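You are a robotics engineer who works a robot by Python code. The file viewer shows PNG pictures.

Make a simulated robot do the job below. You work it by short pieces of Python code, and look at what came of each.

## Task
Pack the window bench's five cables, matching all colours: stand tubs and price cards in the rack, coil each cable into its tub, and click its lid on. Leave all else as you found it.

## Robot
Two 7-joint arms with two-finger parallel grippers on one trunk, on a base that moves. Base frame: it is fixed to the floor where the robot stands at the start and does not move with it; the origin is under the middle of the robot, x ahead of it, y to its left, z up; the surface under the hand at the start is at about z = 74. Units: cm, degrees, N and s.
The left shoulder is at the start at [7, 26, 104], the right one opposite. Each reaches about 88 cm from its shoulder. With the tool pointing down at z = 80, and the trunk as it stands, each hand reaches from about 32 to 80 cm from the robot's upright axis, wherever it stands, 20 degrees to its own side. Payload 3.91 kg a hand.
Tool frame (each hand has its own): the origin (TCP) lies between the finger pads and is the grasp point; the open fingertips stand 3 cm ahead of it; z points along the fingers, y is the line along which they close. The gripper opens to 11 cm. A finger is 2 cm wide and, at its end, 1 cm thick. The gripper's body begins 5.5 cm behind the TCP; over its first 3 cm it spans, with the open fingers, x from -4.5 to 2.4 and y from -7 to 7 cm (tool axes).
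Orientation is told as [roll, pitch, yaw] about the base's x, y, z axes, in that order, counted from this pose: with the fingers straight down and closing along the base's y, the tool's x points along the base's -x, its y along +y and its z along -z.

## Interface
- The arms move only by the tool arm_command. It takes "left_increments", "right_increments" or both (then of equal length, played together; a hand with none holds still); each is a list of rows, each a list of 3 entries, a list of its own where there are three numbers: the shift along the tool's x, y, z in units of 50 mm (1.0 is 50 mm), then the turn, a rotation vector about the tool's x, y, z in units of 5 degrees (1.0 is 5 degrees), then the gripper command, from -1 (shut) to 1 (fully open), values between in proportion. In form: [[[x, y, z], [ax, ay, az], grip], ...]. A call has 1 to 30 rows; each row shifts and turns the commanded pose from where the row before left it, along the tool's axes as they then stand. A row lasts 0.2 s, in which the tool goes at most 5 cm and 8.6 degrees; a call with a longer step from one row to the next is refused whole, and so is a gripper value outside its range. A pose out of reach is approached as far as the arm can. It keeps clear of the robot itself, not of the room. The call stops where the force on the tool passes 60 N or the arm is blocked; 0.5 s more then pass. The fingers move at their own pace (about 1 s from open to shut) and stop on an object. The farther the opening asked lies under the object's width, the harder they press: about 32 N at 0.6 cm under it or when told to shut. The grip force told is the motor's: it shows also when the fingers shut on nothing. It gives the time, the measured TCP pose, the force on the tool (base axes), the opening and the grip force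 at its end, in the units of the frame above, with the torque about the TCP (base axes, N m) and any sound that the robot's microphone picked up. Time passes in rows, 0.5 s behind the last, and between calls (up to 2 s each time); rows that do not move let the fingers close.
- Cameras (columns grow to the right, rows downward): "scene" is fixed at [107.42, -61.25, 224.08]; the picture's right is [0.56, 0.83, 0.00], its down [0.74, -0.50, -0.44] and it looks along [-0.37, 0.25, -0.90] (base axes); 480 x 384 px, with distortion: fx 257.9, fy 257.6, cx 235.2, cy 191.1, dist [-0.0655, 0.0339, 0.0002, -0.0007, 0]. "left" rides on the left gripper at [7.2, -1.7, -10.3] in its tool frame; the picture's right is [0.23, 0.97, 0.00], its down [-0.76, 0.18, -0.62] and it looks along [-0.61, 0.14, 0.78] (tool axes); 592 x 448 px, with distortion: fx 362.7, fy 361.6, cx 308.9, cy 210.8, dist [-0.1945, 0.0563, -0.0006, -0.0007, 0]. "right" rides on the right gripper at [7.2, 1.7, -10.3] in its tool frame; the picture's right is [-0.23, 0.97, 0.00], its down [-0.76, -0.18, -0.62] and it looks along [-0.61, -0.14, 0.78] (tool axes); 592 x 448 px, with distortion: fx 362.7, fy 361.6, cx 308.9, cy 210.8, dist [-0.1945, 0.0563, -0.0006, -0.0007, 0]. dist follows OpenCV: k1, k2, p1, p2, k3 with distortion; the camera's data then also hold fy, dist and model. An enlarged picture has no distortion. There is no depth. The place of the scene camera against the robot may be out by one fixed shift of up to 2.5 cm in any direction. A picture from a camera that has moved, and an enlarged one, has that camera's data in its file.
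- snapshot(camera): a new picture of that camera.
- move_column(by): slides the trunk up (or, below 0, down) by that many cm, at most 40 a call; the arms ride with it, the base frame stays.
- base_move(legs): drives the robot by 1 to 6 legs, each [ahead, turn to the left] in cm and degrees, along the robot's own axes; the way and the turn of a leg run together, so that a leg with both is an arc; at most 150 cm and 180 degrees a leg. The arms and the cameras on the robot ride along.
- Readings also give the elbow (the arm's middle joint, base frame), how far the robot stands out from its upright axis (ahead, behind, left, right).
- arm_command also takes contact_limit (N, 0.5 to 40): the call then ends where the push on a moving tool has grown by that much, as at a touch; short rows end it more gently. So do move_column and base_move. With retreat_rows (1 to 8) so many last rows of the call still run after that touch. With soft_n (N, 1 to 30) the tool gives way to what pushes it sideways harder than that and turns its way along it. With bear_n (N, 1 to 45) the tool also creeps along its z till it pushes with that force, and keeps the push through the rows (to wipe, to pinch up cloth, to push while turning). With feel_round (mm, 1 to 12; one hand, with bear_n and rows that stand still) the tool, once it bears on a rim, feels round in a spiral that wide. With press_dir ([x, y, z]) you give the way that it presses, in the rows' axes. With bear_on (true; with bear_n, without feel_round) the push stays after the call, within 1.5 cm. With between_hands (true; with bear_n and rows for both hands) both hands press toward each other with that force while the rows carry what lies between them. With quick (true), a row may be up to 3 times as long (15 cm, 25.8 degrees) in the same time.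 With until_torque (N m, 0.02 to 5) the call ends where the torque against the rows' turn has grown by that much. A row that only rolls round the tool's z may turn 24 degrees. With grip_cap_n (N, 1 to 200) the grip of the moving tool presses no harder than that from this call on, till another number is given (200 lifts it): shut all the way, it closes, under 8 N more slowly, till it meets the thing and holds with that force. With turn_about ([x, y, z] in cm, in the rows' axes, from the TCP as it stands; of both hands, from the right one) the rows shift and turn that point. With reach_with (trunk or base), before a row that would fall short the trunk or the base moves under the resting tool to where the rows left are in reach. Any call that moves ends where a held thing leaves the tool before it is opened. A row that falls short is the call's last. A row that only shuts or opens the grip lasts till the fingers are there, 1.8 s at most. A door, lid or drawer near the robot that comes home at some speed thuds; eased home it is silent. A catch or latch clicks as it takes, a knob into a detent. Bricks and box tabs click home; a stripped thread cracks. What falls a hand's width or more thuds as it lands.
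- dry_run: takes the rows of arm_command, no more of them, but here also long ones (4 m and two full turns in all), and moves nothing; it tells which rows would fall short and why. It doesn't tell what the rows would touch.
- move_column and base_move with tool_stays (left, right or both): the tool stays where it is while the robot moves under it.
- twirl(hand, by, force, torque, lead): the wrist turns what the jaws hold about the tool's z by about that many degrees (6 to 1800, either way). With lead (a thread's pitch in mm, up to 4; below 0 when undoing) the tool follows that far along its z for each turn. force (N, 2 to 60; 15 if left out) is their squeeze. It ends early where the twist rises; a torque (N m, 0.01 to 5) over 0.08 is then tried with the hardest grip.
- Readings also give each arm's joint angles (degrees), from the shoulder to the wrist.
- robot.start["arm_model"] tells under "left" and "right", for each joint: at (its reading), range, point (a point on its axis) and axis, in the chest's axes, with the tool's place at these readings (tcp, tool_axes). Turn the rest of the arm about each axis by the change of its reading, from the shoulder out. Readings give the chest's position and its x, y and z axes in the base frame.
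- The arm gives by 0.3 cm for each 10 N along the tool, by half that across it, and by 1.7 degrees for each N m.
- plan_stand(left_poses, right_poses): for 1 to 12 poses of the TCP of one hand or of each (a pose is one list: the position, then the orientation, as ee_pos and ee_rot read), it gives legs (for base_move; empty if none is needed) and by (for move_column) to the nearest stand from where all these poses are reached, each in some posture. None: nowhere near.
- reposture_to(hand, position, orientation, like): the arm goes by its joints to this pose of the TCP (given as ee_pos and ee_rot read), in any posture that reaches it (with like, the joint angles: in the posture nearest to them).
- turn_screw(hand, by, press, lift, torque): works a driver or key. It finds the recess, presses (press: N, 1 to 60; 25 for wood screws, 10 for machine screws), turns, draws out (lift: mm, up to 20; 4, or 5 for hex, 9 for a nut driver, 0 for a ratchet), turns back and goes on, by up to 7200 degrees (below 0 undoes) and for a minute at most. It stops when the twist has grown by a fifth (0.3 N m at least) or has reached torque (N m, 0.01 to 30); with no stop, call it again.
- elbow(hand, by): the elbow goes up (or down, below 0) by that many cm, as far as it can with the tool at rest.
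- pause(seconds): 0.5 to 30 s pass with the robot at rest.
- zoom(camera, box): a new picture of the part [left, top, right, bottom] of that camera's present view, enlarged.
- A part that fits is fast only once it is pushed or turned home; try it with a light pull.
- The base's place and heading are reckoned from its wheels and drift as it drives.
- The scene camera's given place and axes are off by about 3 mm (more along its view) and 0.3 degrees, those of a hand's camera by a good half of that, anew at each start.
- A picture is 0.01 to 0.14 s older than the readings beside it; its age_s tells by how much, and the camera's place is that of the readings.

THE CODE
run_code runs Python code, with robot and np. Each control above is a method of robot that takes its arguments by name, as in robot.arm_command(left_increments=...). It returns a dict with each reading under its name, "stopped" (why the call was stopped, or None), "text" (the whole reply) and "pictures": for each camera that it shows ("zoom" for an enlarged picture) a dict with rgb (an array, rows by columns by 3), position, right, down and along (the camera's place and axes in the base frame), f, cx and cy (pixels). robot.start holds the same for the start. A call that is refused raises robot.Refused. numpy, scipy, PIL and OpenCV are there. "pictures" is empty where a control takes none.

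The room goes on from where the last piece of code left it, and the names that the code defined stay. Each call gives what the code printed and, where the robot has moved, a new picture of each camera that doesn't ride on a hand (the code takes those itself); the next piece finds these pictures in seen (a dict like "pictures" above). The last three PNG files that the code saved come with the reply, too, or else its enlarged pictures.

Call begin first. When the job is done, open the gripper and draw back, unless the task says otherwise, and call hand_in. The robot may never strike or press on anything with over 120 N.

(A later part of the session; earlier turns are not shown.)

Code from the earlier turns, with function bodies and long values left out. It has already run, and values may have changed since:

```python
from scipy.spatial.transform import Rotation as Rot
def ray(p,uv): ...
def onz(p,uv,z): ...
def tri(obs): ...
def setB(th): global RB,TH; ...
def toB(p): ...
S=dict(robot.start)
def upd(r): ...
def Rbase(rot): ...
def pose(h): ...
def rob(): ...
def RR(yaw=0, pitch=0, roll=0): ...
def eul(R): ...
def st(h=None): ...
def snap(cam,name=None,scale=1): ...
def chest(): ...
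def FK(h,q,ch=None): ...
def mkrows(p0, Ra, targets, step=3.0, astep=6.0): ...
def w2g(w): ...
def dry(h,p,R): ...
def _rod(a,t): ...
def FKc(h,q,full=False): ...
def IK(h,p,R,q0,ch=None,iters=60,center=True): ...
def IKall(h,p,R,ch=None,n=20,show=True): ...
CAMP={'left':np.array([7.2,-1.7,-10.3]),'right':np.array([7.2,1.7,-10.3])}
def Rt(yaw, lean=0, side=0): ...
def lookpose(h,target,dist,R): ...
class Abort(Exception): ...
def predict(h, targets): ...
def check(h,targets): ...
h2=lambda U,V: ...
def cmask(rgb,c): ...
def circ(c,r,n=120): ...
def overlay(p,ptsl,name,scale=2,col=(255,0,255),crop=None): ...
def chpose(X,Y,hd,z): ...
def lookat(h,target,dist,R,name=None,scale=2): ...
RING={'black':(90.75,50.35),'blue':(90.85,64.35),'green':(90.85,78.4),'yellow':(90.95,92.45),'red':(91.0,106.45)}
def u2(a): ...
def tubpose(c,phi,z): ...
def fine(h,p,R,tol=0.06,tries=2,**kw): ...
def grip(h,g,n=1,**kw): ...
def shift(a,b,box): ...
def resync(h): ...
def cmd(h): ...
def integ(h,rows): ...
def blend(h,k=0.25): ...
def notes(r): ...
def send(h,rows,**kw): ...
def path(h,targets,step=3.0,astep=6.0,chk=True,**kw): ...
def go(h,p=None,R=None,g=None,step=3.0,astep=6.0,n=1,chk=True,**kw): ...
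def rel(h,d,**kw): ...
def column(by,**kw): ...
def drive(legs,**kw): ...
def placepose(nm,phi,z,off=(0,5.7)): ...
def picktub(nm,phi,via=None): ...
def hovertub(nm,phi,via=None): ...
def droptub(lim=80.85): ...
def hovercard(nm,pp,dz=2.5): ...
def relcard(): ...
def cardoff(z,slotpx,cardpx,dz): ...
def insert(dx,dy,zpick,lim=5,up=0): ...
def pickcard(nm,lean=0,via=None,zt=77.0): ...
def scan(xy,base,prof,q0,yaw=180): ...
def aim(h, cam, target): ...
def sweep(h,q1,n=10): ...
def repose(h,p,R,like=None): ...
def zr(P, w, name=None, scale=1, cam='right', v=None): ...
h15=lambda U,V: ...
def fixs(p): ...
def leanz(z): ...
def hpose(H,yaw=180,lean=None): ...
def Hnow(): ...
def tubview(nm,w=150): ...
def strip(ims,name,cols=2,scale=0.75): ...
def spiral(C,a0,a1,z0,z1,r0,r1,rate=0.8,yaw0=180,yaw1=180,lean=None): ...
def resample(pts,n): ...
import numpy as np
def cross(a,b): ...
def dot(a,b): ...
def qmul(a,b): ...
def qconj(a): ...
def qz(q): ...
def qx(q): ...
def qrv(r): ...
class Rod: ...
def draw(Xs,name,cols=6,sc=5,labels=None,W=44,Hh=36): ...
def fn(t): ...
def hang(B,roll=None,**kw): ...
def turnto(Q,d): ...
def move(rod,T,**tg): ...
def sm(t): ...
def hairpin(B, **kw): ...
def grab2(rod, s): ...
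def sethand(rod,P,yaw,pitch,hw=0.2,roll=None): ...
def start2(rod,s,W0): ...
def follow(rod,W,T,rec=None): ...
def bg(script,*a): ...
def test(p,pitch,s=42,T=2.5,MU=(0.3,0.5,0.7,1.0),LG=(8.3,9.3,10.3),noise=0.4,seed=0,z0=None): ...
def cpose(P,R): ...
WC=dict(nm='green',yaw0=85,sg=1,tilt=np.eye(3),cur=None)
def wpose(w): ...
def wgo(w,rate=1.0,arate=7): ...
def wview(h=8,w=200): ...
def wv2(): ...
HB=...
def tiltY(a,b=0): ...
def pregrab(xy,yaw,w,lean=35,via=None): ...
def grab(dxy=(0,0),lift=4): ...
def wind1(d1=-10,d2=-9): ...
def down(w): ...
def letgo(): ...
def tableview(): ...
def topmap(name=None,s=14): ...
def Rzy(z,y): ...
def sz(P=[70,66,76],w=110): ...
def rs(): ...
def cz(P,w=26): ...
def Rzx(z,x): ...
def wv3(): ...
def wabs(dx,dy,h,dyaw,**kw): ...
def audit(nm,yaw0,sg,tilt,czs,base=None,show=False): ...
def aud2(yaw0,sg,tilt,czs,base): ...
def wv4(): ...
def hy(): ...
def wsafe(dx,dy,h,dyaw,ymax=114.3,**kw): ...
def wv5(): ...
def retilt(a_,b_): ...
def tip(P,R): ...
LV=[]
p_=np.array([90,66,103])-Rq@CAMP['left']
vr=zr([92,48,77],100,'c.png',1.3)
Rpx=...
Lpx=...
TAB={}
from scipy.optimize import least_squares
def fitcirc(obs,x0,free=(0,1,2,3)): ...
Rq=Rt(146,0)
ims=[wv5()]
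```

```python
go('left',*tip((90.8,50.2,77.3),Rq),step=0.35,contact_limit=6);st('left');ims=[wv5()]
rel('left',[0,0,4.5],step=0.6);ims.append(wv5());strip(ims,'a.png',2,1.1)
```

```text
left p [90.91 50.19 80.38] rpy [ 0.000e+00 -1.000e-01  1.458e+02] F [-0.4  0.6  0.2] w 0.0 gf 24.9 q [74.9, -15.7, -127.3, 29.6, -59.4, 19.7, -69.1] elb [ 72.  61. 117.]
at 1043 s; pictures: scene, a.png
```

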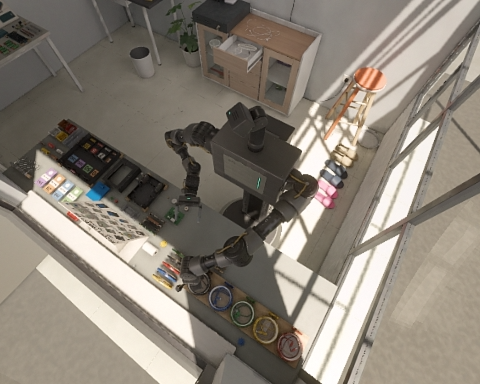

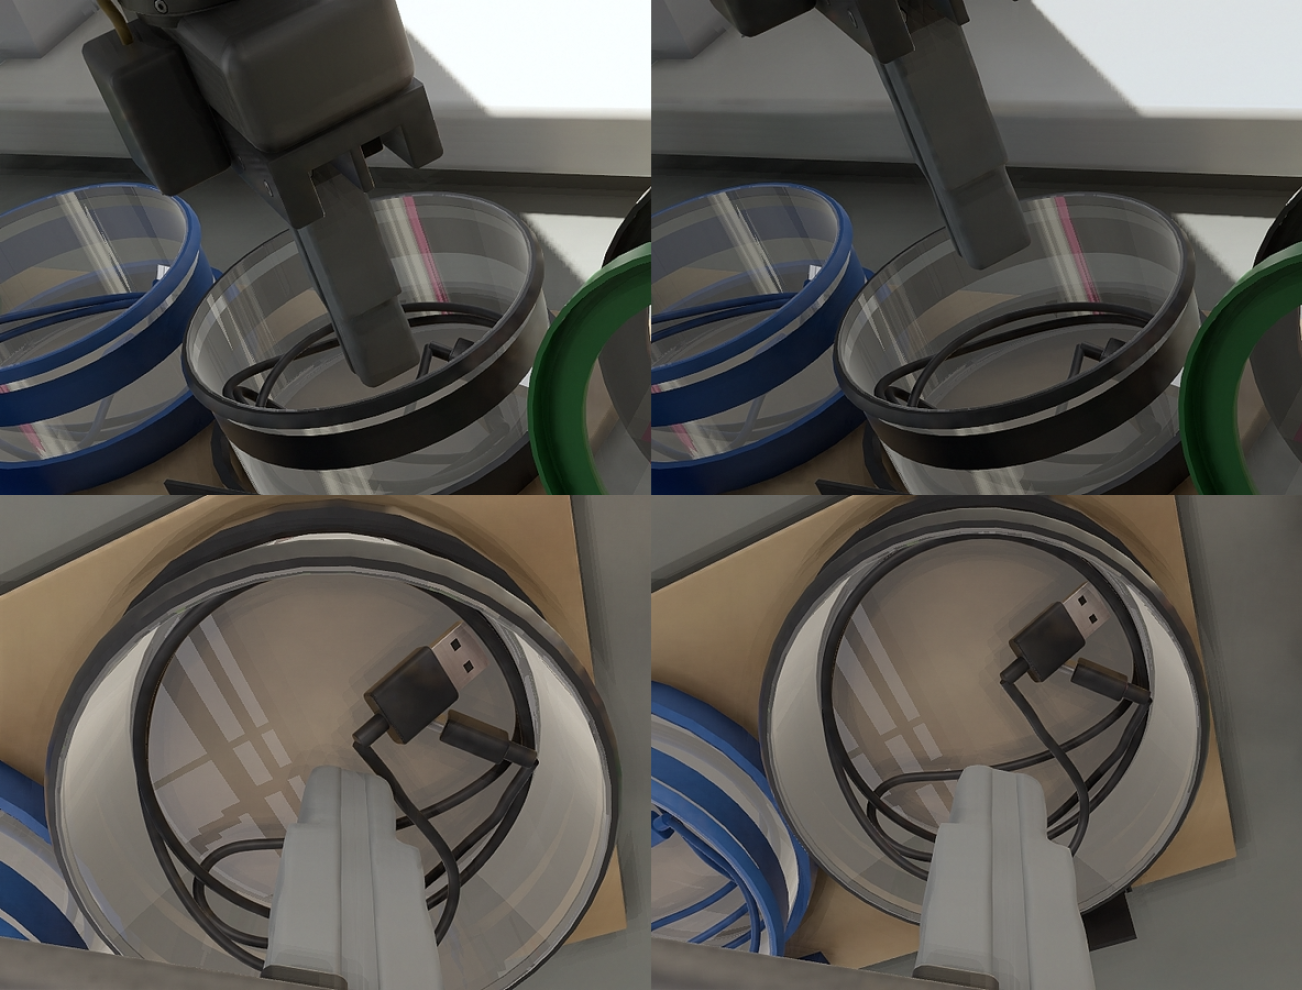

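```python
rel('left',[0,6,10],step=1.5)
RL=6.4;DT=RL+0.15+3.15
def Rplace(h,th=5,roll=0):
    z=np.array([np.cos(np.radians(h))*np.cos(np.radians(th)),np.sin(np.radians(h))*np.cos(np.radians(th)),-np.sin(np.radians(th))])
    return Rzx(z,[-np.sin(np.radians(h)),np.cos(np.radians(h)),0])@Rot.from_euler('z',roll,degrees=True).as_matrix()
def pplace(k,h=33,th=5,dz=0):
    R_=Rplace(h,th);return np.r_[RING[k],79.3+dz]+[0,0,RL*np.sin(np.radians(th))]-DT*R_[:,2],R_
Rpick=Rzx([-.07,0,-1],[0,1,0])
for h in('right',):
    print('pick');
    for k in('green','yellow'):
        for cz in(115,125): print(k,cz);IKall(h,TAB[k]+[0,0,2.2],Rpick,chpose(*rob(),cz),n=12)
    for k in('black','blue','green'):
        for cz in(108,120): print('place',k,cz);IKall(h,*pplace(k),chpose(*rob(),cz),n=12)
for k in('black','green','yellow','red'):
    for cz in(110,125): print('L place',k,cz);IKall('left',*pplace(k),chpose(*rob(),cz),n=12)
print('L pick');IKall('left',TAB['green']+[0,0,2.2],Rpick,chpose(*rob(),120),n=12);
```

```text
pick
green 115
    [ 107.   13. -118.   90.  -67.   20. -105.] marg 17 elbow [ 74.  16. 125.]
green 125
    [  94.   13. -116.   83.  -67.   10. -109.] marg 17 elbow [ 75.  16. 126.]
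yellow 115
yellow 125
    [ 66. -10.  -4.  23.   5. -93.  97.] marg 13 elbow [ 73.  29. 113.]
place black 108
    [  9.  14. -40. 118.   5. -33. 104.] marg 26 elbow [46. 15. 72.]
    [  92.   -7. -145.  115.  -75. -107.  -54.] marg 2 elbow [ 75.  28. 107.]
place black 120
    [  3.  11. -38. 100.   4. -11. 100.] marg 34 elbow [42. 16. 83.]
place blue 108
    [ 22.   1. -65. 103.  32. -34.  97.] marg 24 elbow [53. 24. 73.]
place blue 120
    [ 14.  -0. -60.  85.  25. -12. 100.] marg 23 elbow [48. 25. 84.]
place green 108
    [ 32. -17. -78.  77.  42. -31. 104.] marg 6 elbow [57. 35. 78.]
place green 120
    [ 23. -21. -71.  54.  36.  -7. 107.] marg 2 elbow [52. 38. 89.]
L place black 110
L place black 125
    [  48.  -19. -112.   48.  -28. -112.   63.] marg 3 elbow [ 63.  59. 101.]
L place green 110
    [   2.   -7.  -28.  114.   64.  -14. -119.] marg 16 elbow [41. 67. 73.]
L place green 125
    [ -0.  -4. -27.  85.  60.   0. -89.] marg 19 elbow [40. 69. 87.]
L place yellow 110
    [  -1.    5.  -10.  118.   48.  -27. -106.] marg 26 elbow [40. 77. 72.]
L place yellow 125
    [ -4.   3.  -8.  91.  40.  -4. -85.] marg 26 elbow [38. 76. 87.]
    [  60.   33. -123.   89.  -52. -110.  101.] marg 5 elbow [ 65.  92. 107.]
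L place red 110
    [ -5.  30.  -5. 111.  40. -34. -75.] marg 33 elbow [38. 93. 77.]
    [ -1.   8.  21. 112.  13. -30. -88.] marg 31 elbow [40. 80. 73.]
    [  87.   51. -138.  108.  -73. -103.  120.] marg 9 elbow [ 63. 102. 106.]
L place red 125
    [ -3.  26. -15.  83.  42. -11. -61.] marg 42 elbow [39. 90. 91.]
    [ -3.  11.  11.  86.  21.  -4. -77.] marg 34 elbow [38. 82. 88.]
L pick
at 1045 s; pictures: scene
```

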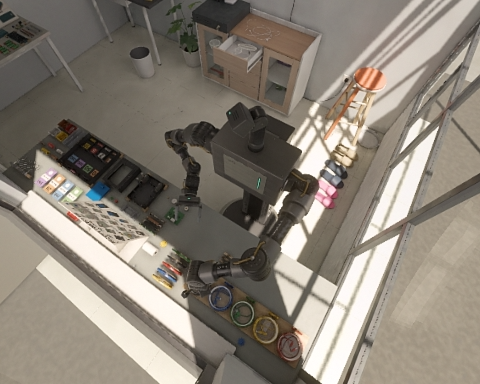

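```python
def best(h,p_,R_,base,czs,seeds):
    out=[]
    for cz in czs:
        for s_ in seeds:
            qq,e,m=IK(h,p_,R_,np.array(s_,float),chpose(*base,cz),iters=45)
            if e<0.2: out.append((m,cz,qq,FK(h,qq,chpose(*base,cz))[2][3]))
    if not out: return 'none'
    m,cz,qq,el=max(out,key=lambda r:r[0]);return 'm%2.0f cz%d %s elb%s'%(m,cz,np.round(qq).astype(int).tolist(),np.round(el).astype(int).tolist())
for h,base,ks in[('right',(30.56,47.6,0),('black','blue','green')),('right',(30.56,47.6,20),('black','blue','green')),('left',(30.56,47.6,-25),('green','yellow','red')),('left',(33,41,-15),('green','yellow','red')),('left',(34,36,-5),('blue','green','yellow','red')),('right',(30.56,47.6,50),('yellow','red'))]:
    sg_=1 if h=='right' else -1;print(h,base)
    for k in ks:
        print('  ',k,'pick',best(h,TAB[k]+[0,0,2.2],Rpick,base,(122,130,138),[[50,0,-10,50,0,-90,95*sg_]]),'| place',best(h,*pplace(k),base,(116,124,132),[[5,10,-30,90,20,-10,95*sg_]]))
```

```text
right (30.56, 47.6, 0)
   black pick m14 cz138 [34, -8, -16, 62, 22, -101, 86] elb[61, 27, 109] | place m36 cz116 [5, 13, -40, 106, 6, -18, 102] elb[43, 15, 79]
   blue pick m13 cz130 [52, -10, -10, 42, 18, -99, 87] elb[69, 29, 109] | place m24 cz116 [16, 1, -61, 92, 27, -19, 99] elb[49, 24, 80]
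   green pick m 9 cz138 [27, -5, -21, 74, 24, -106, 87] elb[57, 26, 106] | place m 5 cz116 [25, -18, -74, 63, 38, -16, 106] elb[53, 36, 85]
right (30.56, 47.6, 20)
   black pick m 4 cz138 [18, 6, 1, 88, 19, -111, 89] elb[61, 27, 103] | place m40 cz124 [-12, 20, -29, 104, 18, -3, 103] elb[46, 13, 88]
   blue pick m13 cz138 [32, 6, 4, 65, 20, -102, 84] elb[69, 29, 108] | place m33 cz116 [4, 10, -48, 107, 36, -20, 92] elb[52, 23, 79]
   green pick m 1 cz138 [12, 6, -1, 96, 19, -114, 92] elb[58, 26, 102] | place m19 cz116 [19, -4, -62, 83, 47, -20, 95] elb[57, 35, 81]
left (30.56, 47.6, -25)
   green pick m11 cz138 [28, -8, -19, 72, 20, -104, -64] elb[63, 54, 106] | place m20 cz124 [-16, -3, -3, 104, 60, 0, -90] elb[40, 69, 87]
   yellow pick m17 cz130 [59, -6, -1, 28, -2, -91, -57] elb[77, 50, 114] | place m31 cz124 [-25, 8, 10, 104, 49, -8, -76] elb[39, 79, 89]
   red pick m14 cz138 [40, -9, -8, 50, 9, -94, -63] elb[69, 51, 112] | place m41 cz132 [-24, 18, 19, 74, 39, 5, -50] elb[43, 84, 98]
left (33, 41, -15)
   green pick m 9 cz138 [25, -9, -25, 75, 19, -106, -67] elb[62, 52, 106] | place m26 cz124 [-17, 3, -8, 104, 56, -3, -87] elb[39, 68, 87]
   yellow pick m12 cz130 [56, -11, -5, 34, -5, -94, -58] elb[76, 49, 112] | place m38 cz124 [-23, 15, 6, 101, 44, -9, -71] elb[38, 77, 89]
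   red pick m11 cz138 [37, -12, -13, 55, 6, -97, -64] elb[68, 50, 110] | place m47 cz132 [-18, 24, 12, 67, 36, 7, -47] elb[43, 82, 99]
left (34, 36, -5)
   blue pick m 7 cz138 [54, -16, -12, 21, -15, -80, -51] elb[73, 48, 119] | place m17 cz124 [-8, -6, -25, 95, 62, 3, -94] elb[40, 56, 86]
   green pick m10 cz138 [25, -12, -29, 73, 17, -105, -71] elb[61, 50, 106] | place m31 cz124 [-12, 8, -13, 100, 52, -6, -85] elb[39, 66, 87]
   yellow pick m 5 cz122 [60, -18, -8, 38, -1, -103, -65] elb[75, 47, 107] | place m43 cz124 [-15, 21, -2, 95, 41, -10, -67] elb[38, 75, 89]
   red pick m 8 cz138 [39, -15, -14, 49, -7, -94, -57] elb[68, 48, 112] | place m51 cz132 [-6, 28, 4, 58, 30, 11, -47] elb[44, 79, 99]
right (30.56, 47.6, 50)
   yellow pick m 6 cz138 [13, 19, 45, 81, 13, -109, 79] elb[73, 34, 104] | place m19 cz116 [17, -4, -40, 82, 57, -16, 88] elb[60, 49, 81]
   red pick m 1 cz138 [3, 11, 46, 99, 13, -114, 81] elb[65, 34, 101] | place m 2 cz116 [41, -21, -35, 30, 54, -4, 108] elb[59, 65, 91]
at 1045 s; pictures: none, as the robot has not moved
```

```python
def Rplace(h,th=5,roll=0):
    s_=1 if h>0 else -1
    z=np.array([np.cos(np.radians(h))*np.cos(np.radians(th)),np.sin(np.radians(h))*np.cos(np.radians(th)),-np.sin(np.radians(th))])
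    return Rzx(z,[-s_*np.sin(np.radians(h)),s_*np.cos(np.radians(h)),0])
base=(30.56,47.6,-25)
for k in('black','blue','green','yellow','red'):
  for h in (33,-33):
    if k=='red' and h<0: continue
    Rp=Rzx([-.04,0,-1],[0,np.sign(h),0]);q7=-80 if h>0 else 100
    print(k,h,'pick',best('left',TAB[k]+[0,0,2.2],Rp,base,(130,138),[[50,0,-10,50,0,-90,q7]]),'| place',best('left',*pplace(k,h),base,(116,124,132),[[5,10,-10,90,20,-10,q7]]))
  print('   press',best('left',*tip([*RING[k],79.5],Rt(180,0)),base,(124,132,138),[[30,0,-10,60,0,-100,0]]))
```

```text
black 33 pick m15 cz138 [32, -8, -14, 64, 12, -99, -61] elb[66, 53, 108] | place none
black -33 pick m14 cz138 [35, -9, -20, 59, 40, -99, 97] elb[66, 52, 109] | place m39 cz132 [-19, 16, -11, 90, 7, 16, 103] elb[44, 81, 96]
   press m24 cz138 [25, 5, 8, 64, -60, -89, -104] elb[66, 64, 105]
blue 33 pick m17 cz138 [49, -6, -5, 34, -11, -85, -47] elb[74, 52, 116] | place m 8 cz124 [-7, -15, -13, 93, 69, 10, -95] elb[42, 59, 88]
blue -33 pick m14 cz130 [51, -9, -14, 45, 40, -100, 90] elb[73, 49, 109] | place m39 cz132 [-27, 18, 12, 87, -13, 26, 105] elb[41, 85, 99]
   press m21 cz138 [18, 7, 32, 73, -63, -94, -125] elb[63, 68, 103]
green 33 pick m12 cz138 [27, -8, -19, 73, 17, -103, -61] elb[63, 54, 106] | place m20 cz124 [-16, -3, -3, 104, 60, 0, -90] elb[40, 69, 87]
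green -33 pick m11 cz138 [29, -7, -27, 70, 40, -104, 102] elb[64, 54, 107] | place m39 cz132 [-27, 25, 30, 70, -34, 40, 101] elb[43, 89, 101]
   press m14 cz138 [16, 16, 47, 68, -70, -92, -134] elb[64, 75, 104]
yellow 33 pick m17 cz130 [57, -6, -2, 32, -5, -92, -54] elb[76, 51, 112] | place m31 cz124 [-25, 8, 11, 104, 49, -8, -76] elb[39, 79, 89]
yellow -33 pick m14 cz130 [60, -9, -3, 25, 26, -88, 99] elb[76, 48, 114] | place m33 cz124 [-32, 37, 45, 60, -51, 49, 101] elb[46, 96, 98]
   press m12 cz138 [12, 49, 7, 46, -72, -42, -113] elb[68, 91, 115]
red 33 pick m15 cz138 [39, -8, -8, 52, 2, -94, -56] elb[69, 52, 111] | place m39 cz132 [-23, 16, 23, 74, 36, 7, -53] elb[42, 83, 98]
   press m15 cz132 [22, 58, 24, 17, -64, -51, -152] elb[71, 94, 115]
at 1045 s; pictures: none, as the robot has not moved
```

```python
go('right',[72,27,102],Rt(225,75),step=2)
go('left',[84,70,102],Rt(200,30),1,step=2)
column(10);st()
drive([[0,-25]]);st()
pq,Rq=np.array([84,64,108.]),Rt(170,45)
sol=IK('left',pq,Rq,np.array([10,15,0,80,0,-50,0.]));print(sol)
sweep('left',sol[0])
```

```text
left p [ 84.18  69.77 111.87] rpy [   0.    29.9 -160. ] F [-0.1  0.3 -0.6] w 10.97 gf 0.2 q [108.6, 21.3, -123.3, 119.8, -71.7, -24.5, 26.2] elb [ 72.  85. 148.]
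right p [ 72.06  26.88 111.88] rpy [  -0.3   75.  -135.4] F [-0.2 -0.2 -0.2] w 10.97 gf 0.0 q [12.1, 67.4, -53.2, 138.7, 7.3, -20.2, -132.0] elb [ 43. -13. 122.]
robot [30.55 47.6   0.1 ] chest z 137.71 t 1050.7
robot [ 30.42  47.85 -24.9 ] None
left p [ 88.44  44.8  111.99] rpy [  0.   30.  174.5] F [ 0.2 -0.2 -0.3] w 10.97 gf 0.0 q [108.7, 21.3, -123.2, 119.9, -71.8, -24.5, 26.3] elb [ 84.  64. 148.]
right p [ 59.28  11.07 112.03] rpy [  -0.2   75.1 -160.7] F [-0.2  0.1  0.5] w 10.97 gf 0.1 q [12.2, 67.5, -53.1, 138.9, 7.3, -20.3, -131.9] elb [ 16. -12. 122.]
robot [ 30.42  47.85 -24.9 ] chest z 137.81 t 1052.8
(array([  35.22039116,   68.82851888,  -85.25070981,  144.        ,
         52.74104732,  -84.23002017, -132.74882562]), np.float64(0.9712724729953677), np.float64(0.0))
0.0 [ 89.  45. 112.] elbow [ 84.  64. 148.]
0.1 [ 84.  41. 108.] elbow [ 86.  66. 143.]
0.2 [ 81.  38. 107.] elbow [ 86.  69. 139.]
0.3 [ 79.  36. 107.] elbow [ 86.  72. 135.]
0.4 [ 78.  36. 108.] elbow [ 85.  76. 131.]
0.5 [ 79.  37. 109.] elbow [ 83.  79. 128.]
0.6 [ 81.  40. 110.] elbow [ 81.  82. 126.]
0.7 [ 83.  45. 110.] elbow [ 79.  86. 124.]
0.8 [ 85.  51. 109.] elbow [ 76.  89. 124.]
0.9 [ 85.  58. 109.] elbow [ 74.  92. 124.]
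1.0 [ 84.  64. 108.] elbow [ 71.  95. 124.]
at 1053 s; pictures: scene
```

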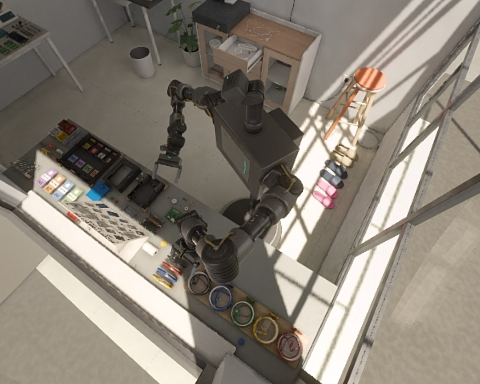

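```python
qd=np.array([42,-3,-8,66,8,-80,-50.]);P_,R_,pts=FK('left',qd);print(P_,eul(R_));sweep('left',qd)
```

```text
[106.09626983  34.69406931 101.74633324] [ 22.79978841 -17.15589705 -78.98540098]
0.0 [ 89.  45. 112.] elbow [ 84.  64. 148.]
0.1 [ 86.  33. 113.] elbow [ 85.  61. 144.]
0.2 [ 83.  24. 116.] elbow [ 85.  59. 141.]
0.3 [ 83.  17. 121.] elbow [ 85.  58. 137.]
0.4 [ 84.  12. 127.] elbow [ 84.  56. 133.]
0.5 [ 88.  11. 131.] elbow [ 83.  55. 130.]
0.6 [ 94.  12. 132.] elbow [ 81.  55. 126.]
0.7 [101.  16. 130.] elbow [ 80.  54. 122.]
0.8 [106.  22. 123.] elbow [ 78.  54. 118.]
0.9 [108.  28. 113.] elbow [ 75.  54. 115.]
1.0 [106.  35. 102.] elbow [ 72.  54. 112.]
at 1053 s; pictures: none, as the robot has not moved
```

```python
def sw(q1,h='left'):
    q0_=np.array(S[h+'_joint angles']);o=[]
    for t in np.linspace(0,1,21):
        P_,R_,pts=FK(h,q0_+(np.array(q1)-q0_)*t);H=P_+HB@R_.T;o.append([H[:,0].max(),-H[:,1].min(),-H[:,2].min(),pts[3][1],H[:,1].max()])
    o=np.max(o,0);return 'Xmax %.0f Ymin %.0f zmin %.0f elbY %.0f Ymax %.0f'%(o[0],-o[1],-o[2],o[3],o[4])
for pq,Rq in[((92,58,100),Rt(165,60)),((92,58,100),Rt(165,40)),((95,55,105),Rt(165,60)),((92,58,100),Rzx([.8,-.2,-.5],[0,1,0])),((92,58,97),Rzx([.7,-.15,-.7],[0,1,0]))]:
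    sol=IK('left',np.array(pq,float),Rq,np.array([10,5,0,90,0,-50,0.]));print(pq,np.round(sol[0]),np.round(sol[1:],1),sw(sol[0]),np.round(FK('left',sol[0])[2][3]))
```

```text
(92, 58, 100) [  28.   55.  -79.  119.   51.  -59. -135.] [ 0.  25.3] Xmax 93 Ymin 31 zmin 99 elbY 90 Ymax 69 [ 71.  90. 117.]
(92, 58, 100) [ 48.  58. -69. 119. -54. -60. -47.] [ 0.  25.4] Xmax 95 Ymin 37 zmin 102 elbY 88 Ymax 67 [ 77.  88. 123.]
(95, 55, 105) [  44.   57.  -85.  120.   34.  -68. -118.] [ 0.  23.7] Xmax 93 Ymin 32 zmin 104 elbY 88 Ymax 66 [ 76.  88. 121.]
(92, 58, 100) [  0.  40. -32. 120.  31. -58. -53.] [ 0.  24.3] Xmax 93 Ymin 26 zmin 97 elbY 88 Ymax 71 [ 60.  88. 108.]
(92, 58, 97) [  2.  37. -20. 117. -10. -69. -24.] [ 0.  27.5] Xmax 93 Ymin 26 zmin 96 elbY 86 Ymax 70 [ 61.  86. 107.]
at 1053 s; pictures: none, as the robot has not moved
```

```python
go('left',[88,58,110],step=2)
pq,Rq=np.array([92,62,99.]),Rzx([.7,-.1,-.7],[0,1,0])
sol=IK('left',pq,Rq,np.array([2,30,-10,110,-10,-69,-24.]),center=False);print(np.round(sol[0]),sol[1:],sw(sol[0]))
repose('left',pq,Rq,like=sol[0]);
```

```text
[ -3.  29.  -1. 120. -28. -72. -24.] (np.float64(1.7404671430534633e-14), np.float64(24.202957265038577)) Xmax 93 Ymin 32 zmin 98 elbY 84 Ymax 74
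left p [91.91 62.12 99.02] rpy [ 45.2  -4.1 -94.3] F [ 0.2  0.9 -1.2] w 10.97 gf 0.0 q [-2.7, 28.9, 0.4, 120.3, -28.8, -72.0, -24.2] elb [ 57.  84. 105.]
at 1059 s; pictures: scene
```

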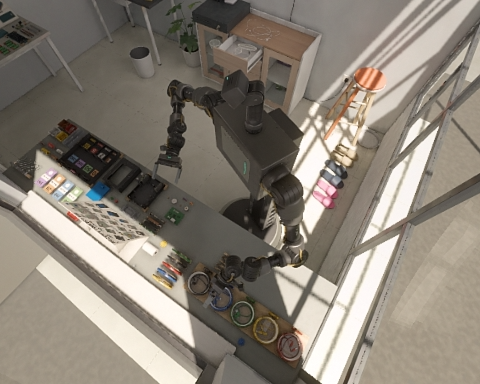

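```python
po,Ro=aim('right',np.array([52,18,104.]),[88,40,85]);print(po)
try: go('right',po,Ro,step=2)
except Abort as e: print(e)
st('right')
Rp=Rzx([-.04,0,-1],[0,1,0])
pk=TAB['green']+[-.3,0,2.2]
path('left',[(np.array([88,46,98.]),Rzx([.3,-.1,-.9],[0,1,0]),w2g(3)),(pk+[0.16,0,4],Rp,w2g(2.2),3)],step=1.5);st('left')
def tabpts(k): return np.array([TAB[k]+[0,y_,0] for y_ in np.linspace(-1.1,1.1,8)])
vl=zr(TAB['green'],200,cam='left');overlay(vl,[tabpts(k) for k in TAB],'a.png',scale=1.7)
vr=zr(TAB['green'],110);overlay(vr,[tabpts(k) for k in TAB],'b.png',scale=1.5);
```

```text
[59.04454054 25.31218034 96.40220642]
right p [59.1  25.52 96.55] rpy [  -5.2   87.6 -148.8] F [0.3 0.4 0.1] w 10.97 gf 0.1 q [4.7, 42.8, -63.9, 110.7, 6.8, 11.9, -156.0] elb [ 19.  -2. 108.]
left p [85.33 34.   93.87] rpy [ -2.1   0.  -89.9] F [ 0.3 -0.4  0.9] w 2.19 gf 0.1 q [27.2, -8.8, -13.9, 80.1, 0.7, -110.2, -49.2] elb [ 63.  54. 106.]
at 1067 s; pictures: scene, a.png, b.png
```

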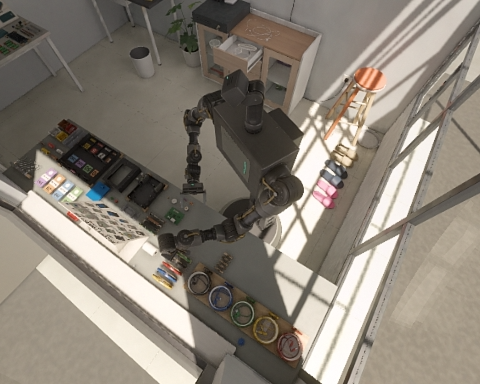

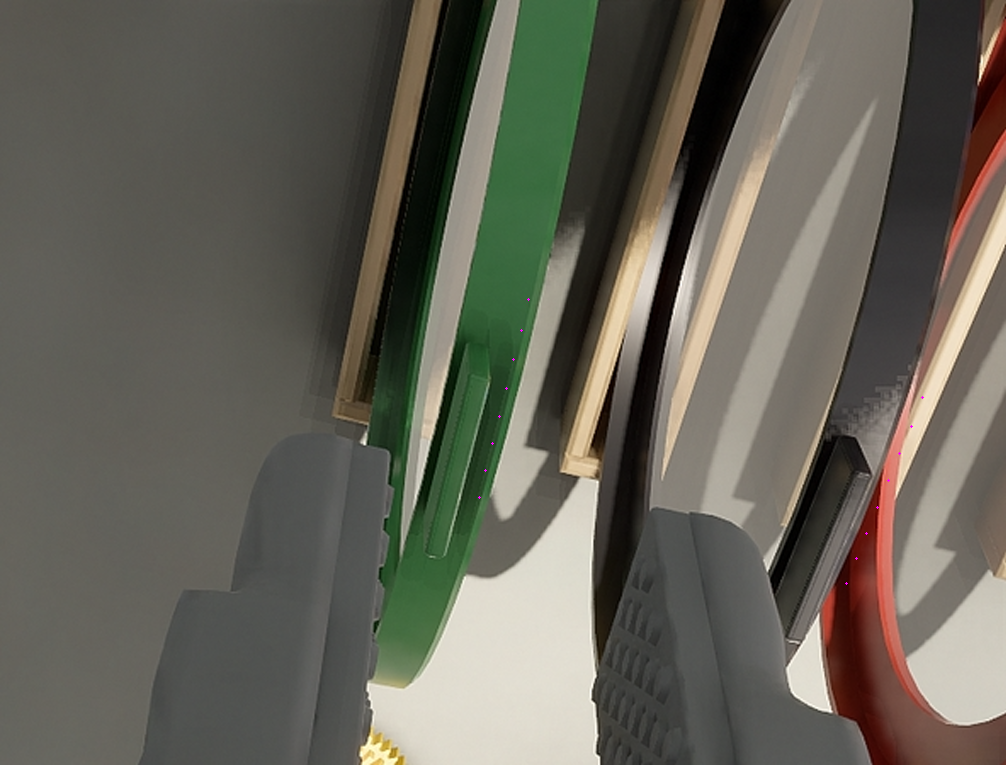

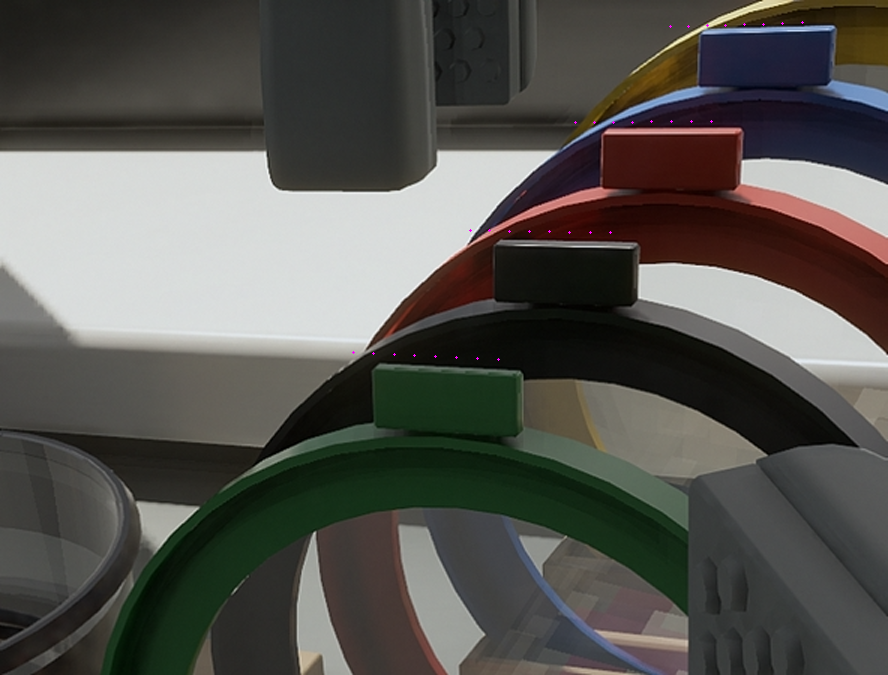

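```python
for k,l_,r_ in[('green',[(481,377),(436,556)],[(376,365),(521,371)]),('black',[(865,472),(795,640)],[(497,241),(638,243)])]:
    o=[tri([(vl,np.array(a_)/1.7),(vr,np.array(b_)/1.5)]) for a_,b_ in zip(l_,r_)]
    c_=(o[0][0]+o[1][0])/2;print(k,np.round(o[0][0],2),np.round(o[1][0],2),np.round(o[0][1],1),'shift',np.round(c_-TAB[k],2))
    print('   left only at z=87.85',np.round(onz(vl,np.array(l_)/1.7,87.85),2))
pl,Rl=pose('left');fp=np.array([pl+Rl@[x_,y_,3.15] for x_ in(-1,0,1) for y_ in(-2.1,-1.1,1.1,2.1)])
overlay(vl,[fp],'a.png',scale=1.3);overlay(vr,[fp],'b.png',scale=1.3);
```

```text
green [84.94 34.41 87.92] [84.94 32.29 87.93] [9.9 8.3] shift [-0.37 -0.66  0.11]
   left only at z=87.85 [[85.04 34.23 87.85]
 [85.01 32.12 87.85]]
black [89.02 34.37 87.97] [89.02 32.25 87.96] [8.1 7. ] shift [-0.38 -0.7   0.1 ]
   left only at z=87.85 [[89.15 34.2  87.85]
 [89.12 32.09 87.85]]
at 1067 s; pictures: a.png, b.png
```

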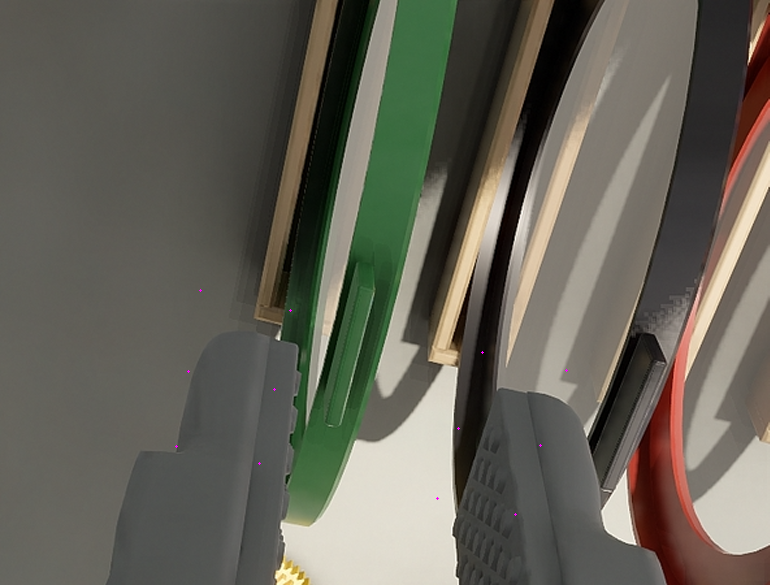

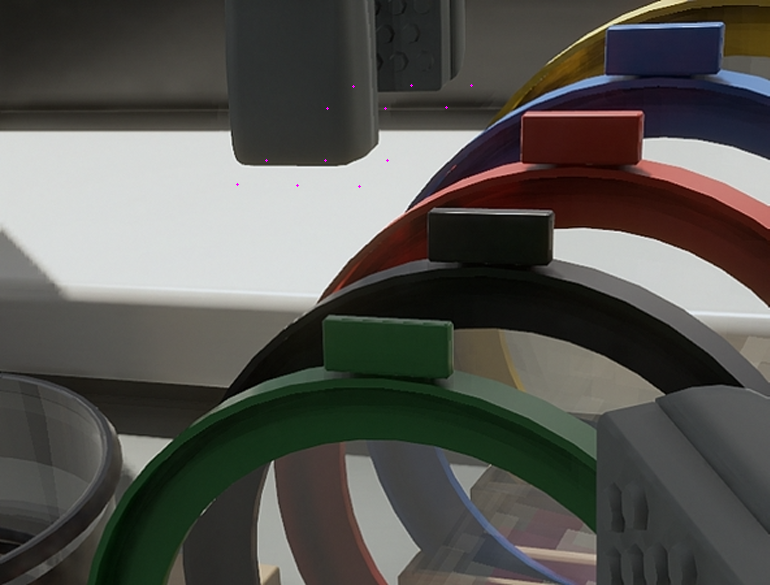

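```python
TAB0={k:v_.copy() for k,v_ in TAB.items()};RING0=dict(RING)
for k in TAB: TAB[k]=TAB0[k]+[-0.28,-0.78-0.012*(TAB0[k][0]-85.3),-0.12]
for k in RING: RING[k]=(RING0[k][0]-0.1+0.013*(RING0[k][1]-47.7),RING0[k][1]-0.78+0.25)
pk=TAB['green']+[-.25,0,2.2]
go('left',pk+[0.06,0,1.5],Rp,step=0.8,n=3)
go('left',pk+[-0.03,0,-0.7],Rp,step=0.2,contact_limit=2.5);st('left')
zr(TAB['green'],200,'a.png',1.3,cam='left');zr(TAB['green'],90,'b.png',1.3);
```

```text
left p [84.87 33.16 89.08] rpy [ -2.1  -0.1 -89.9] F [ 0.1 -0.5 -0.4] w 2.19 gf 0.0 q [26.0, -9.1, -14.7, 72.9, 0.5, -101.8, -48.2] elb [ 63.  54. 106.]
at 1071 s; pictures: scene, a.png, b.png
```

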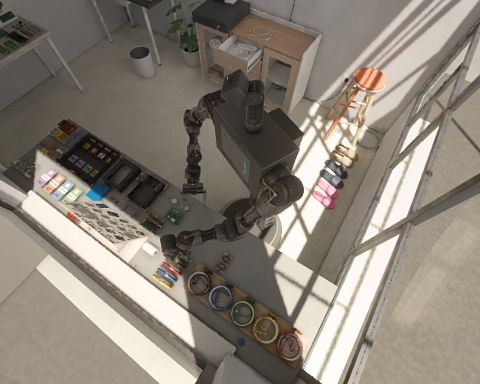

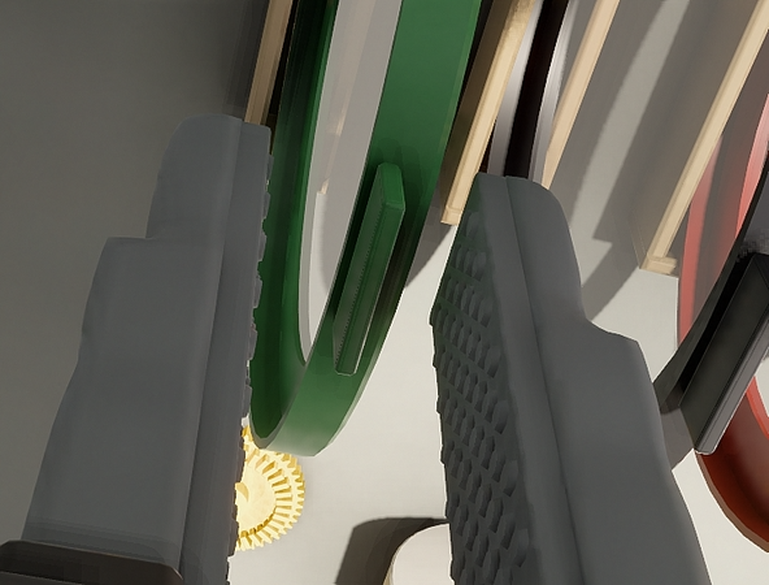

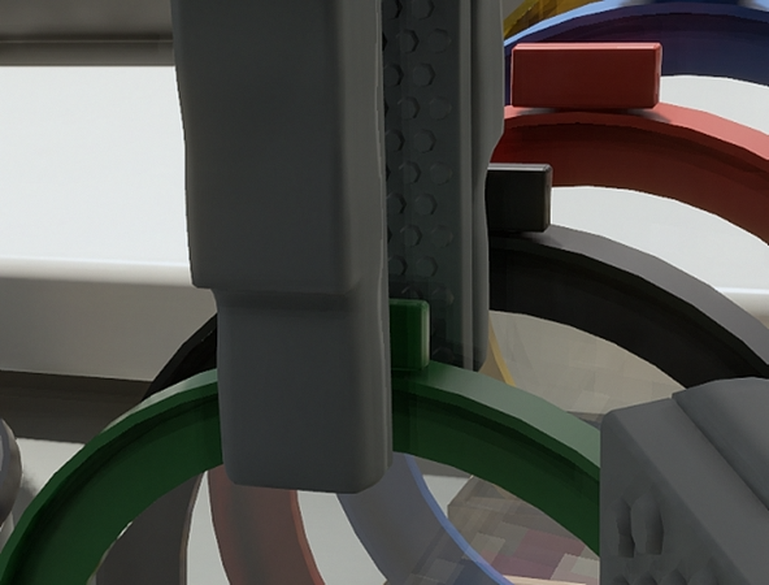

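```python
vl=zr(TAB['green'],200,cam='left');tp=onz(vl,np.array([(393,208),(346,372)])/1.3,87.72);print(tp,tp.mean(0))
go('left',[tp.mean(0)[0]+0.05,tp.mean(0)[1],90.5],Rp,step=0.5,n=2);grip('left',w2g(0.9),n=2)
rel('left',[-0.05,0,-1.3],step=0.15,contact_limit=2.5);st('left')
zr(TAB['green'],200,'a.png',1.3,cam='left');zr(TAB['green'],90,'b.png',1.3);
```

```text
[[84.87166483 34.27958756 87.72      ]
 [84.86928991 32.25245588 87.72      ]] [84.87047737 33.26602172 87.72      ]
  >> stopped in row 7 (left hand): the force on the tool changed by as much as was asked; the commanded pose now lies on the row's line, as far along as the tool got
  STOPPED stopped in row 7 (left hand): the force on the tool changed by as much as was asked; the commanded pose now lies on the row's line, as far along as the tool got
left p [84.86 33.22 90.03] rpy [ -2.4   0.1 -89.9] F [-0.3 -0.4  0.9] w 0.96 gf 0.1 q [26.4, -9.1, -14.6, 73.7, 0.3, -103.2, -48.1] elb [ 63.  54. 105.]
at 1075 s; pictures: scene, a.png, b.png
```

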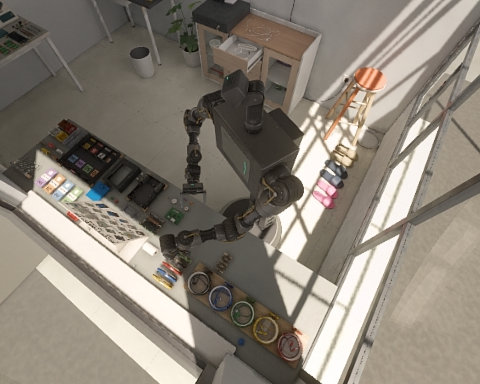

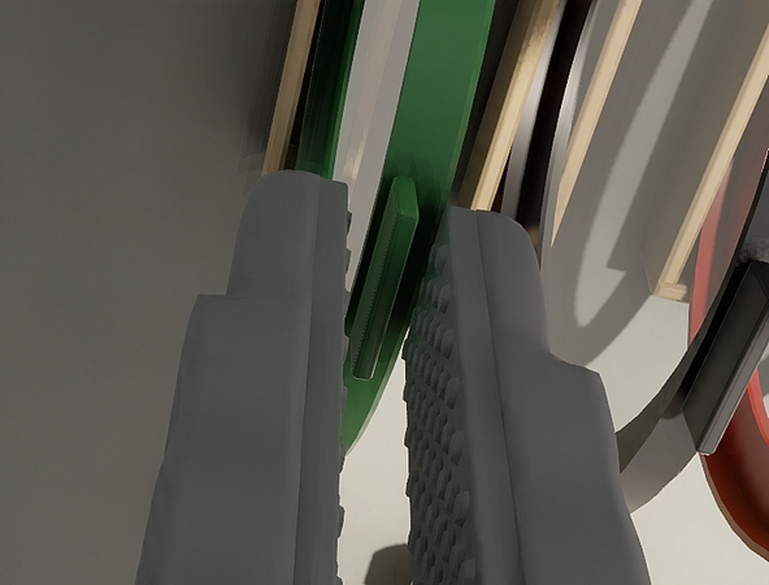

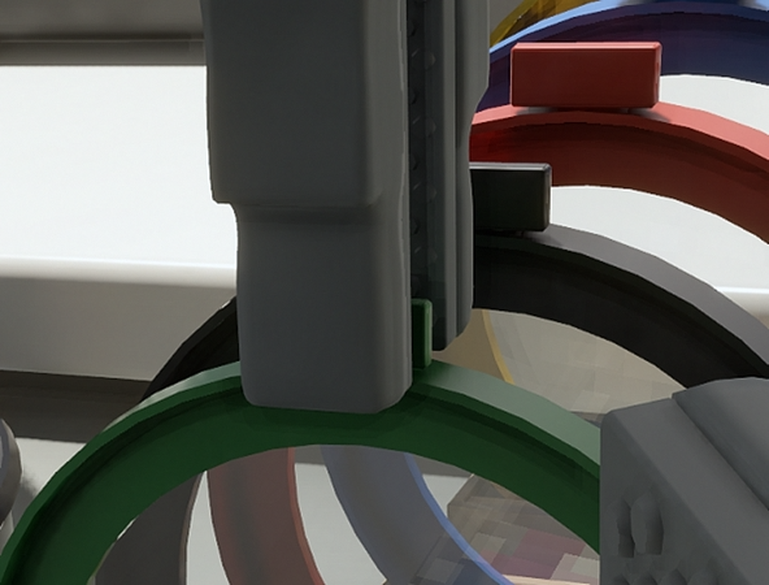

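```python
rel('left',[0,0,0.05]);grip('left',-1,n=2,grip_cap_n=32);st('left');PG=pose('left')
r=rel('left',[0.1,0,4],step=0.5,contact_limit=6);st('left')
zr([85,33,86],220,'a.png',1.5);snap('left','b.png',1.3);
```

```text
left p [84.81 33.14 90.  ] rpy [ -2.4   0.  -89.9] F [0.2 0.5 1.2] w 0.42 gf 32.0 q [26.4, -9.2, -14.7, 73.7, 0.3, -103.3, -48.0] elb [ 63.  54. 106.]
left p [85.09 33.2  93.91] rpy [ -2.4   0.1 -89.9] F [-0.1 -0.9  0. ] w 0.42 gf 32.4 q [27.6, -9.4, -14.4, 79.1, 0.1, -109.9, -47.9] elb [ 63.  54. 106.]
at 1078 s; pictures: scene, a.png, b.png
```

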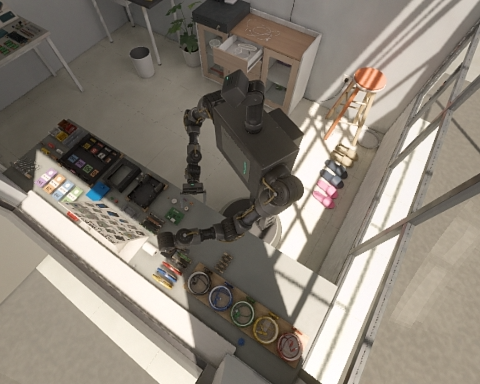

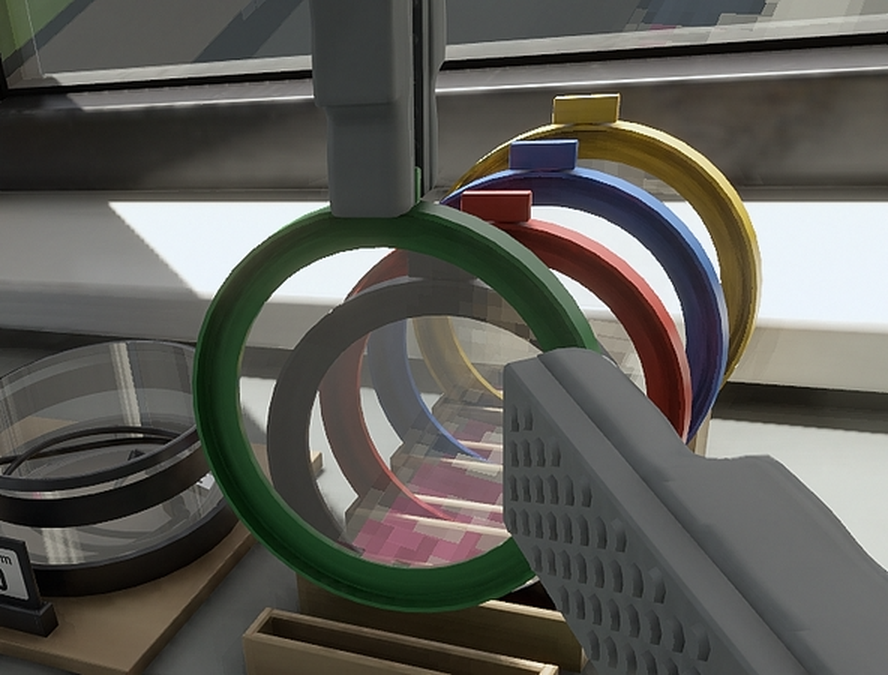

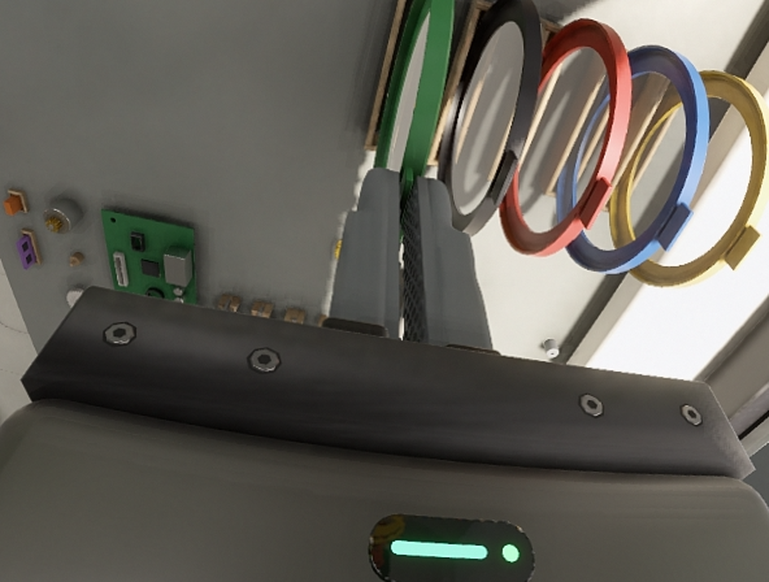

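```python
def Rpitch(a,h=0,s_=1):
    a=np.radians(a);h=np.radians(h)
    return Rzx([np.sin(a)*np.cos(h),np.sin(a)*np.sin(h),-np.cos(a)],[-s_*np.sin(h),s_*np.cos(h),0])
DT=9.55
def pplace(k,h=33,th=5,dz=0):
    R_=Rplace(h,th);return np.r_[RING[k],79.3+dz]+[0,0,RL*np.sin(np.radians(th))]-DT*R_[:,2],R_
pq,Rq=pplace('green',33,5,7)
T=[(np.array([81,34,96.]),Rpitch(14),-1),(np.array([80,48,98.]),Rpitch(40,5),-1),(np.array([82,66,94.]),Rpitch(72,20),-1)]
print(predict('left',T))
path('left',T,step=1.6,astep=5);st('left')
column(-12,tool_stays='both');st('left')
go('left',pq,Rq,step=1.2,astep=4,n=3);st('left')
vs=fixs(zr([90,78,82],50,'a.png',2,cam='scene'));snap('left','b.png',1.3);
```

```text
(array([  39.15784501,   46.01720895,  -98.84407584,  114.83595584,
        -36.85403069, -115.        ,   77.03407407]), np.float64(83.45463050893477), np.float64(0.0), np.float64(5.130710577141118))
Traceback (most recent call last):
  File "code192", line 10, in <module>
    path('left',T,step=1.6,astep=5);st('left')
    ~~~~^^^^^^^^^^^^^^^^^^^^^^^^^^^
  File "code25", line 36, in path
    if chk: check(h,targets)
            ~~~~~^^^^^^^^^^^
  File "code11", line 20, in check
    if 'every row is in reach' not in t: raise Abort(t)
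                                         ^^^^^^^^^^^^^^
Abort: left hand would fall short: row 4, 5, 6, 7, 8, 9, 10, 11, 12 (row 4: the arm would meet the robot's body; short by 3.4 cm and 7.0 degrees; another posture of the arm reaches the last pose; with reach_with the robot looks for a place from which the rows are in reach)
at 1078 s; pictures: scene
```

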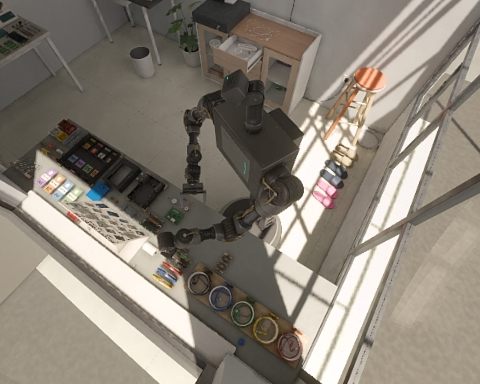

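```python
def dr(h,T):
    p_,R_=pose(h);rows=mkrows(p_,R_,[t[:3] for t in T],5,8);k=1
    while len(rows)>30: k+=0.3;rows=mkrows(p_,R_,[t[:3] for t in T],5*k,8*k)
    return len(rows),robot.dry_run(**{h+'_increments':rows})['text'][:330]
def pred2(h,T,ch=None):
    p_,R_=pose(h);qq=np.array(S[h+'_joint angles'],float)
    for t in T:
        rv=Rot.from_matrix(R_.T@t[1]).as_rotvec()
        for s_ in np.linspace(0,1,7)[1:]:
            qq,e,m=IK(h,p_+(t[0]-p_)*s_,R_@Rot.from_rotvec(rv*s_).as_matrix(),qq,ch,iters=8,center=False)
        p_,R_=t[0],t[1];print('  ',np.round(qq),round(e,1),round(m),np.round(FK(h,qq,ch)[2][3]))
for T in [[(np.array([84.6,46,97.]),Rpitch(10),-1),(np.array([90,56,98.]),Rpitch(40,0),-1),(np.array([90,70,94.]),Rpitch(70,15),-1)],
          [(np.array([84.6,46,97.]),Rpitch(10),-1),(np.array([92,54,97.]),Rpitch(30,0),-1),(np.array([94,72,94.]),Rpitch(55,15),-1),(np.array([88,76,90.]),Rpitch(80,30),-1)]]:
    print(dr('left',T));pred2('left',T)
```

```text
(12, 'every row is in reach')
   [  14.    2.  -12.  108.   -2. -114.  -52.] 0.0 1 [ 60.  64. 102.]
   [  9.  33. -27. 119.  -7. -87. -24.] 0.0 25 [ 63.  83. 106.]
   [  69.   46. -138.  110.  -20. -102.   81.] 0.0 9 [ 82.  81. 126.]
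(14, 'every row is in reach')
   [  14.    2.  -12.  108.   -2. -114.  -52.] 0.0 1 [ 60.  64. 102.]
   [ 10.  16. -11. 111.  -4. -93. -49.] 0.0 22 [ 61.  73. 102.]
   [ 34.  60. -92. 107.  52. -74. -15.] 0.0 32 [ 72.  92. 120.]
   [  59.   41. -147.   97.   19. -112.   62.] 0.0 0 [ 80.  79. 120.]
at 1078 s; pictures: scene
```

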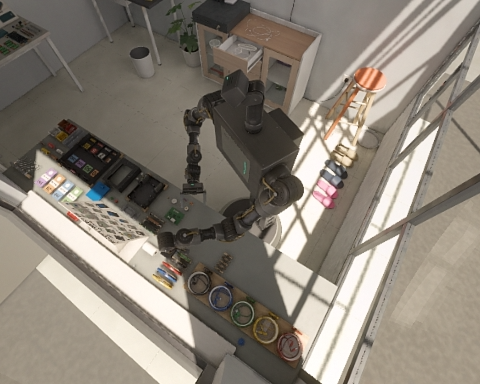

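```python
path('left',[(np.array([84.6,46,97.]),Rpitch(11),-1),(np.array([90,56,98.]),Rpitch(40,0),-1)],step=1.5,astep=5);st('left')
column(-12,tool_stays='both');st('left')
T=[(np.array([88,68,93.]),Rpitch(70,15),-1),(pq,Rq,-1)]
print(dr('left',T));pred2('left',T)
```

```text
left p [90.05 56.01 97.74] rpy [ 39.9  -0.2 -89.8] F [-0.   0.5 -0.2] w 0.42 gf 32.5 q [8.4, 33.2, -26.2, 118.4, -7.5, -87.1, -24.1] elb [ 63.  83. 106.]
left p [90.04 56.02 97.75] rpy [ 40.2   0.1 -89.9] F [-0.6 -0.6  0.6] w 0.42 gf 32.4 q [14.0, 21.8, -12.2, 131.0, -1.7, -108.1, -48.9] elb [64. 75. 92.]
(8, 'left hand would fall short: row 6, 7, 8 (row 6: joint 6 at its end (1 is at the shoulder); short by 1.9 cm and 5.0 degrees; another posture of the arm reaches the last pose; with reach_with the robot looks for a place from which the rows are in reach)')
   [  18.   54.  -44.  130.  -65. -112.   62.] 0.0 3 [ 69.  91. 104.]
   [  23.   51.  -74.  118.  -43. -115.   75.] 16.2 0 [ 70.  88. 102.]
at 1085 s; pictures: scene
```

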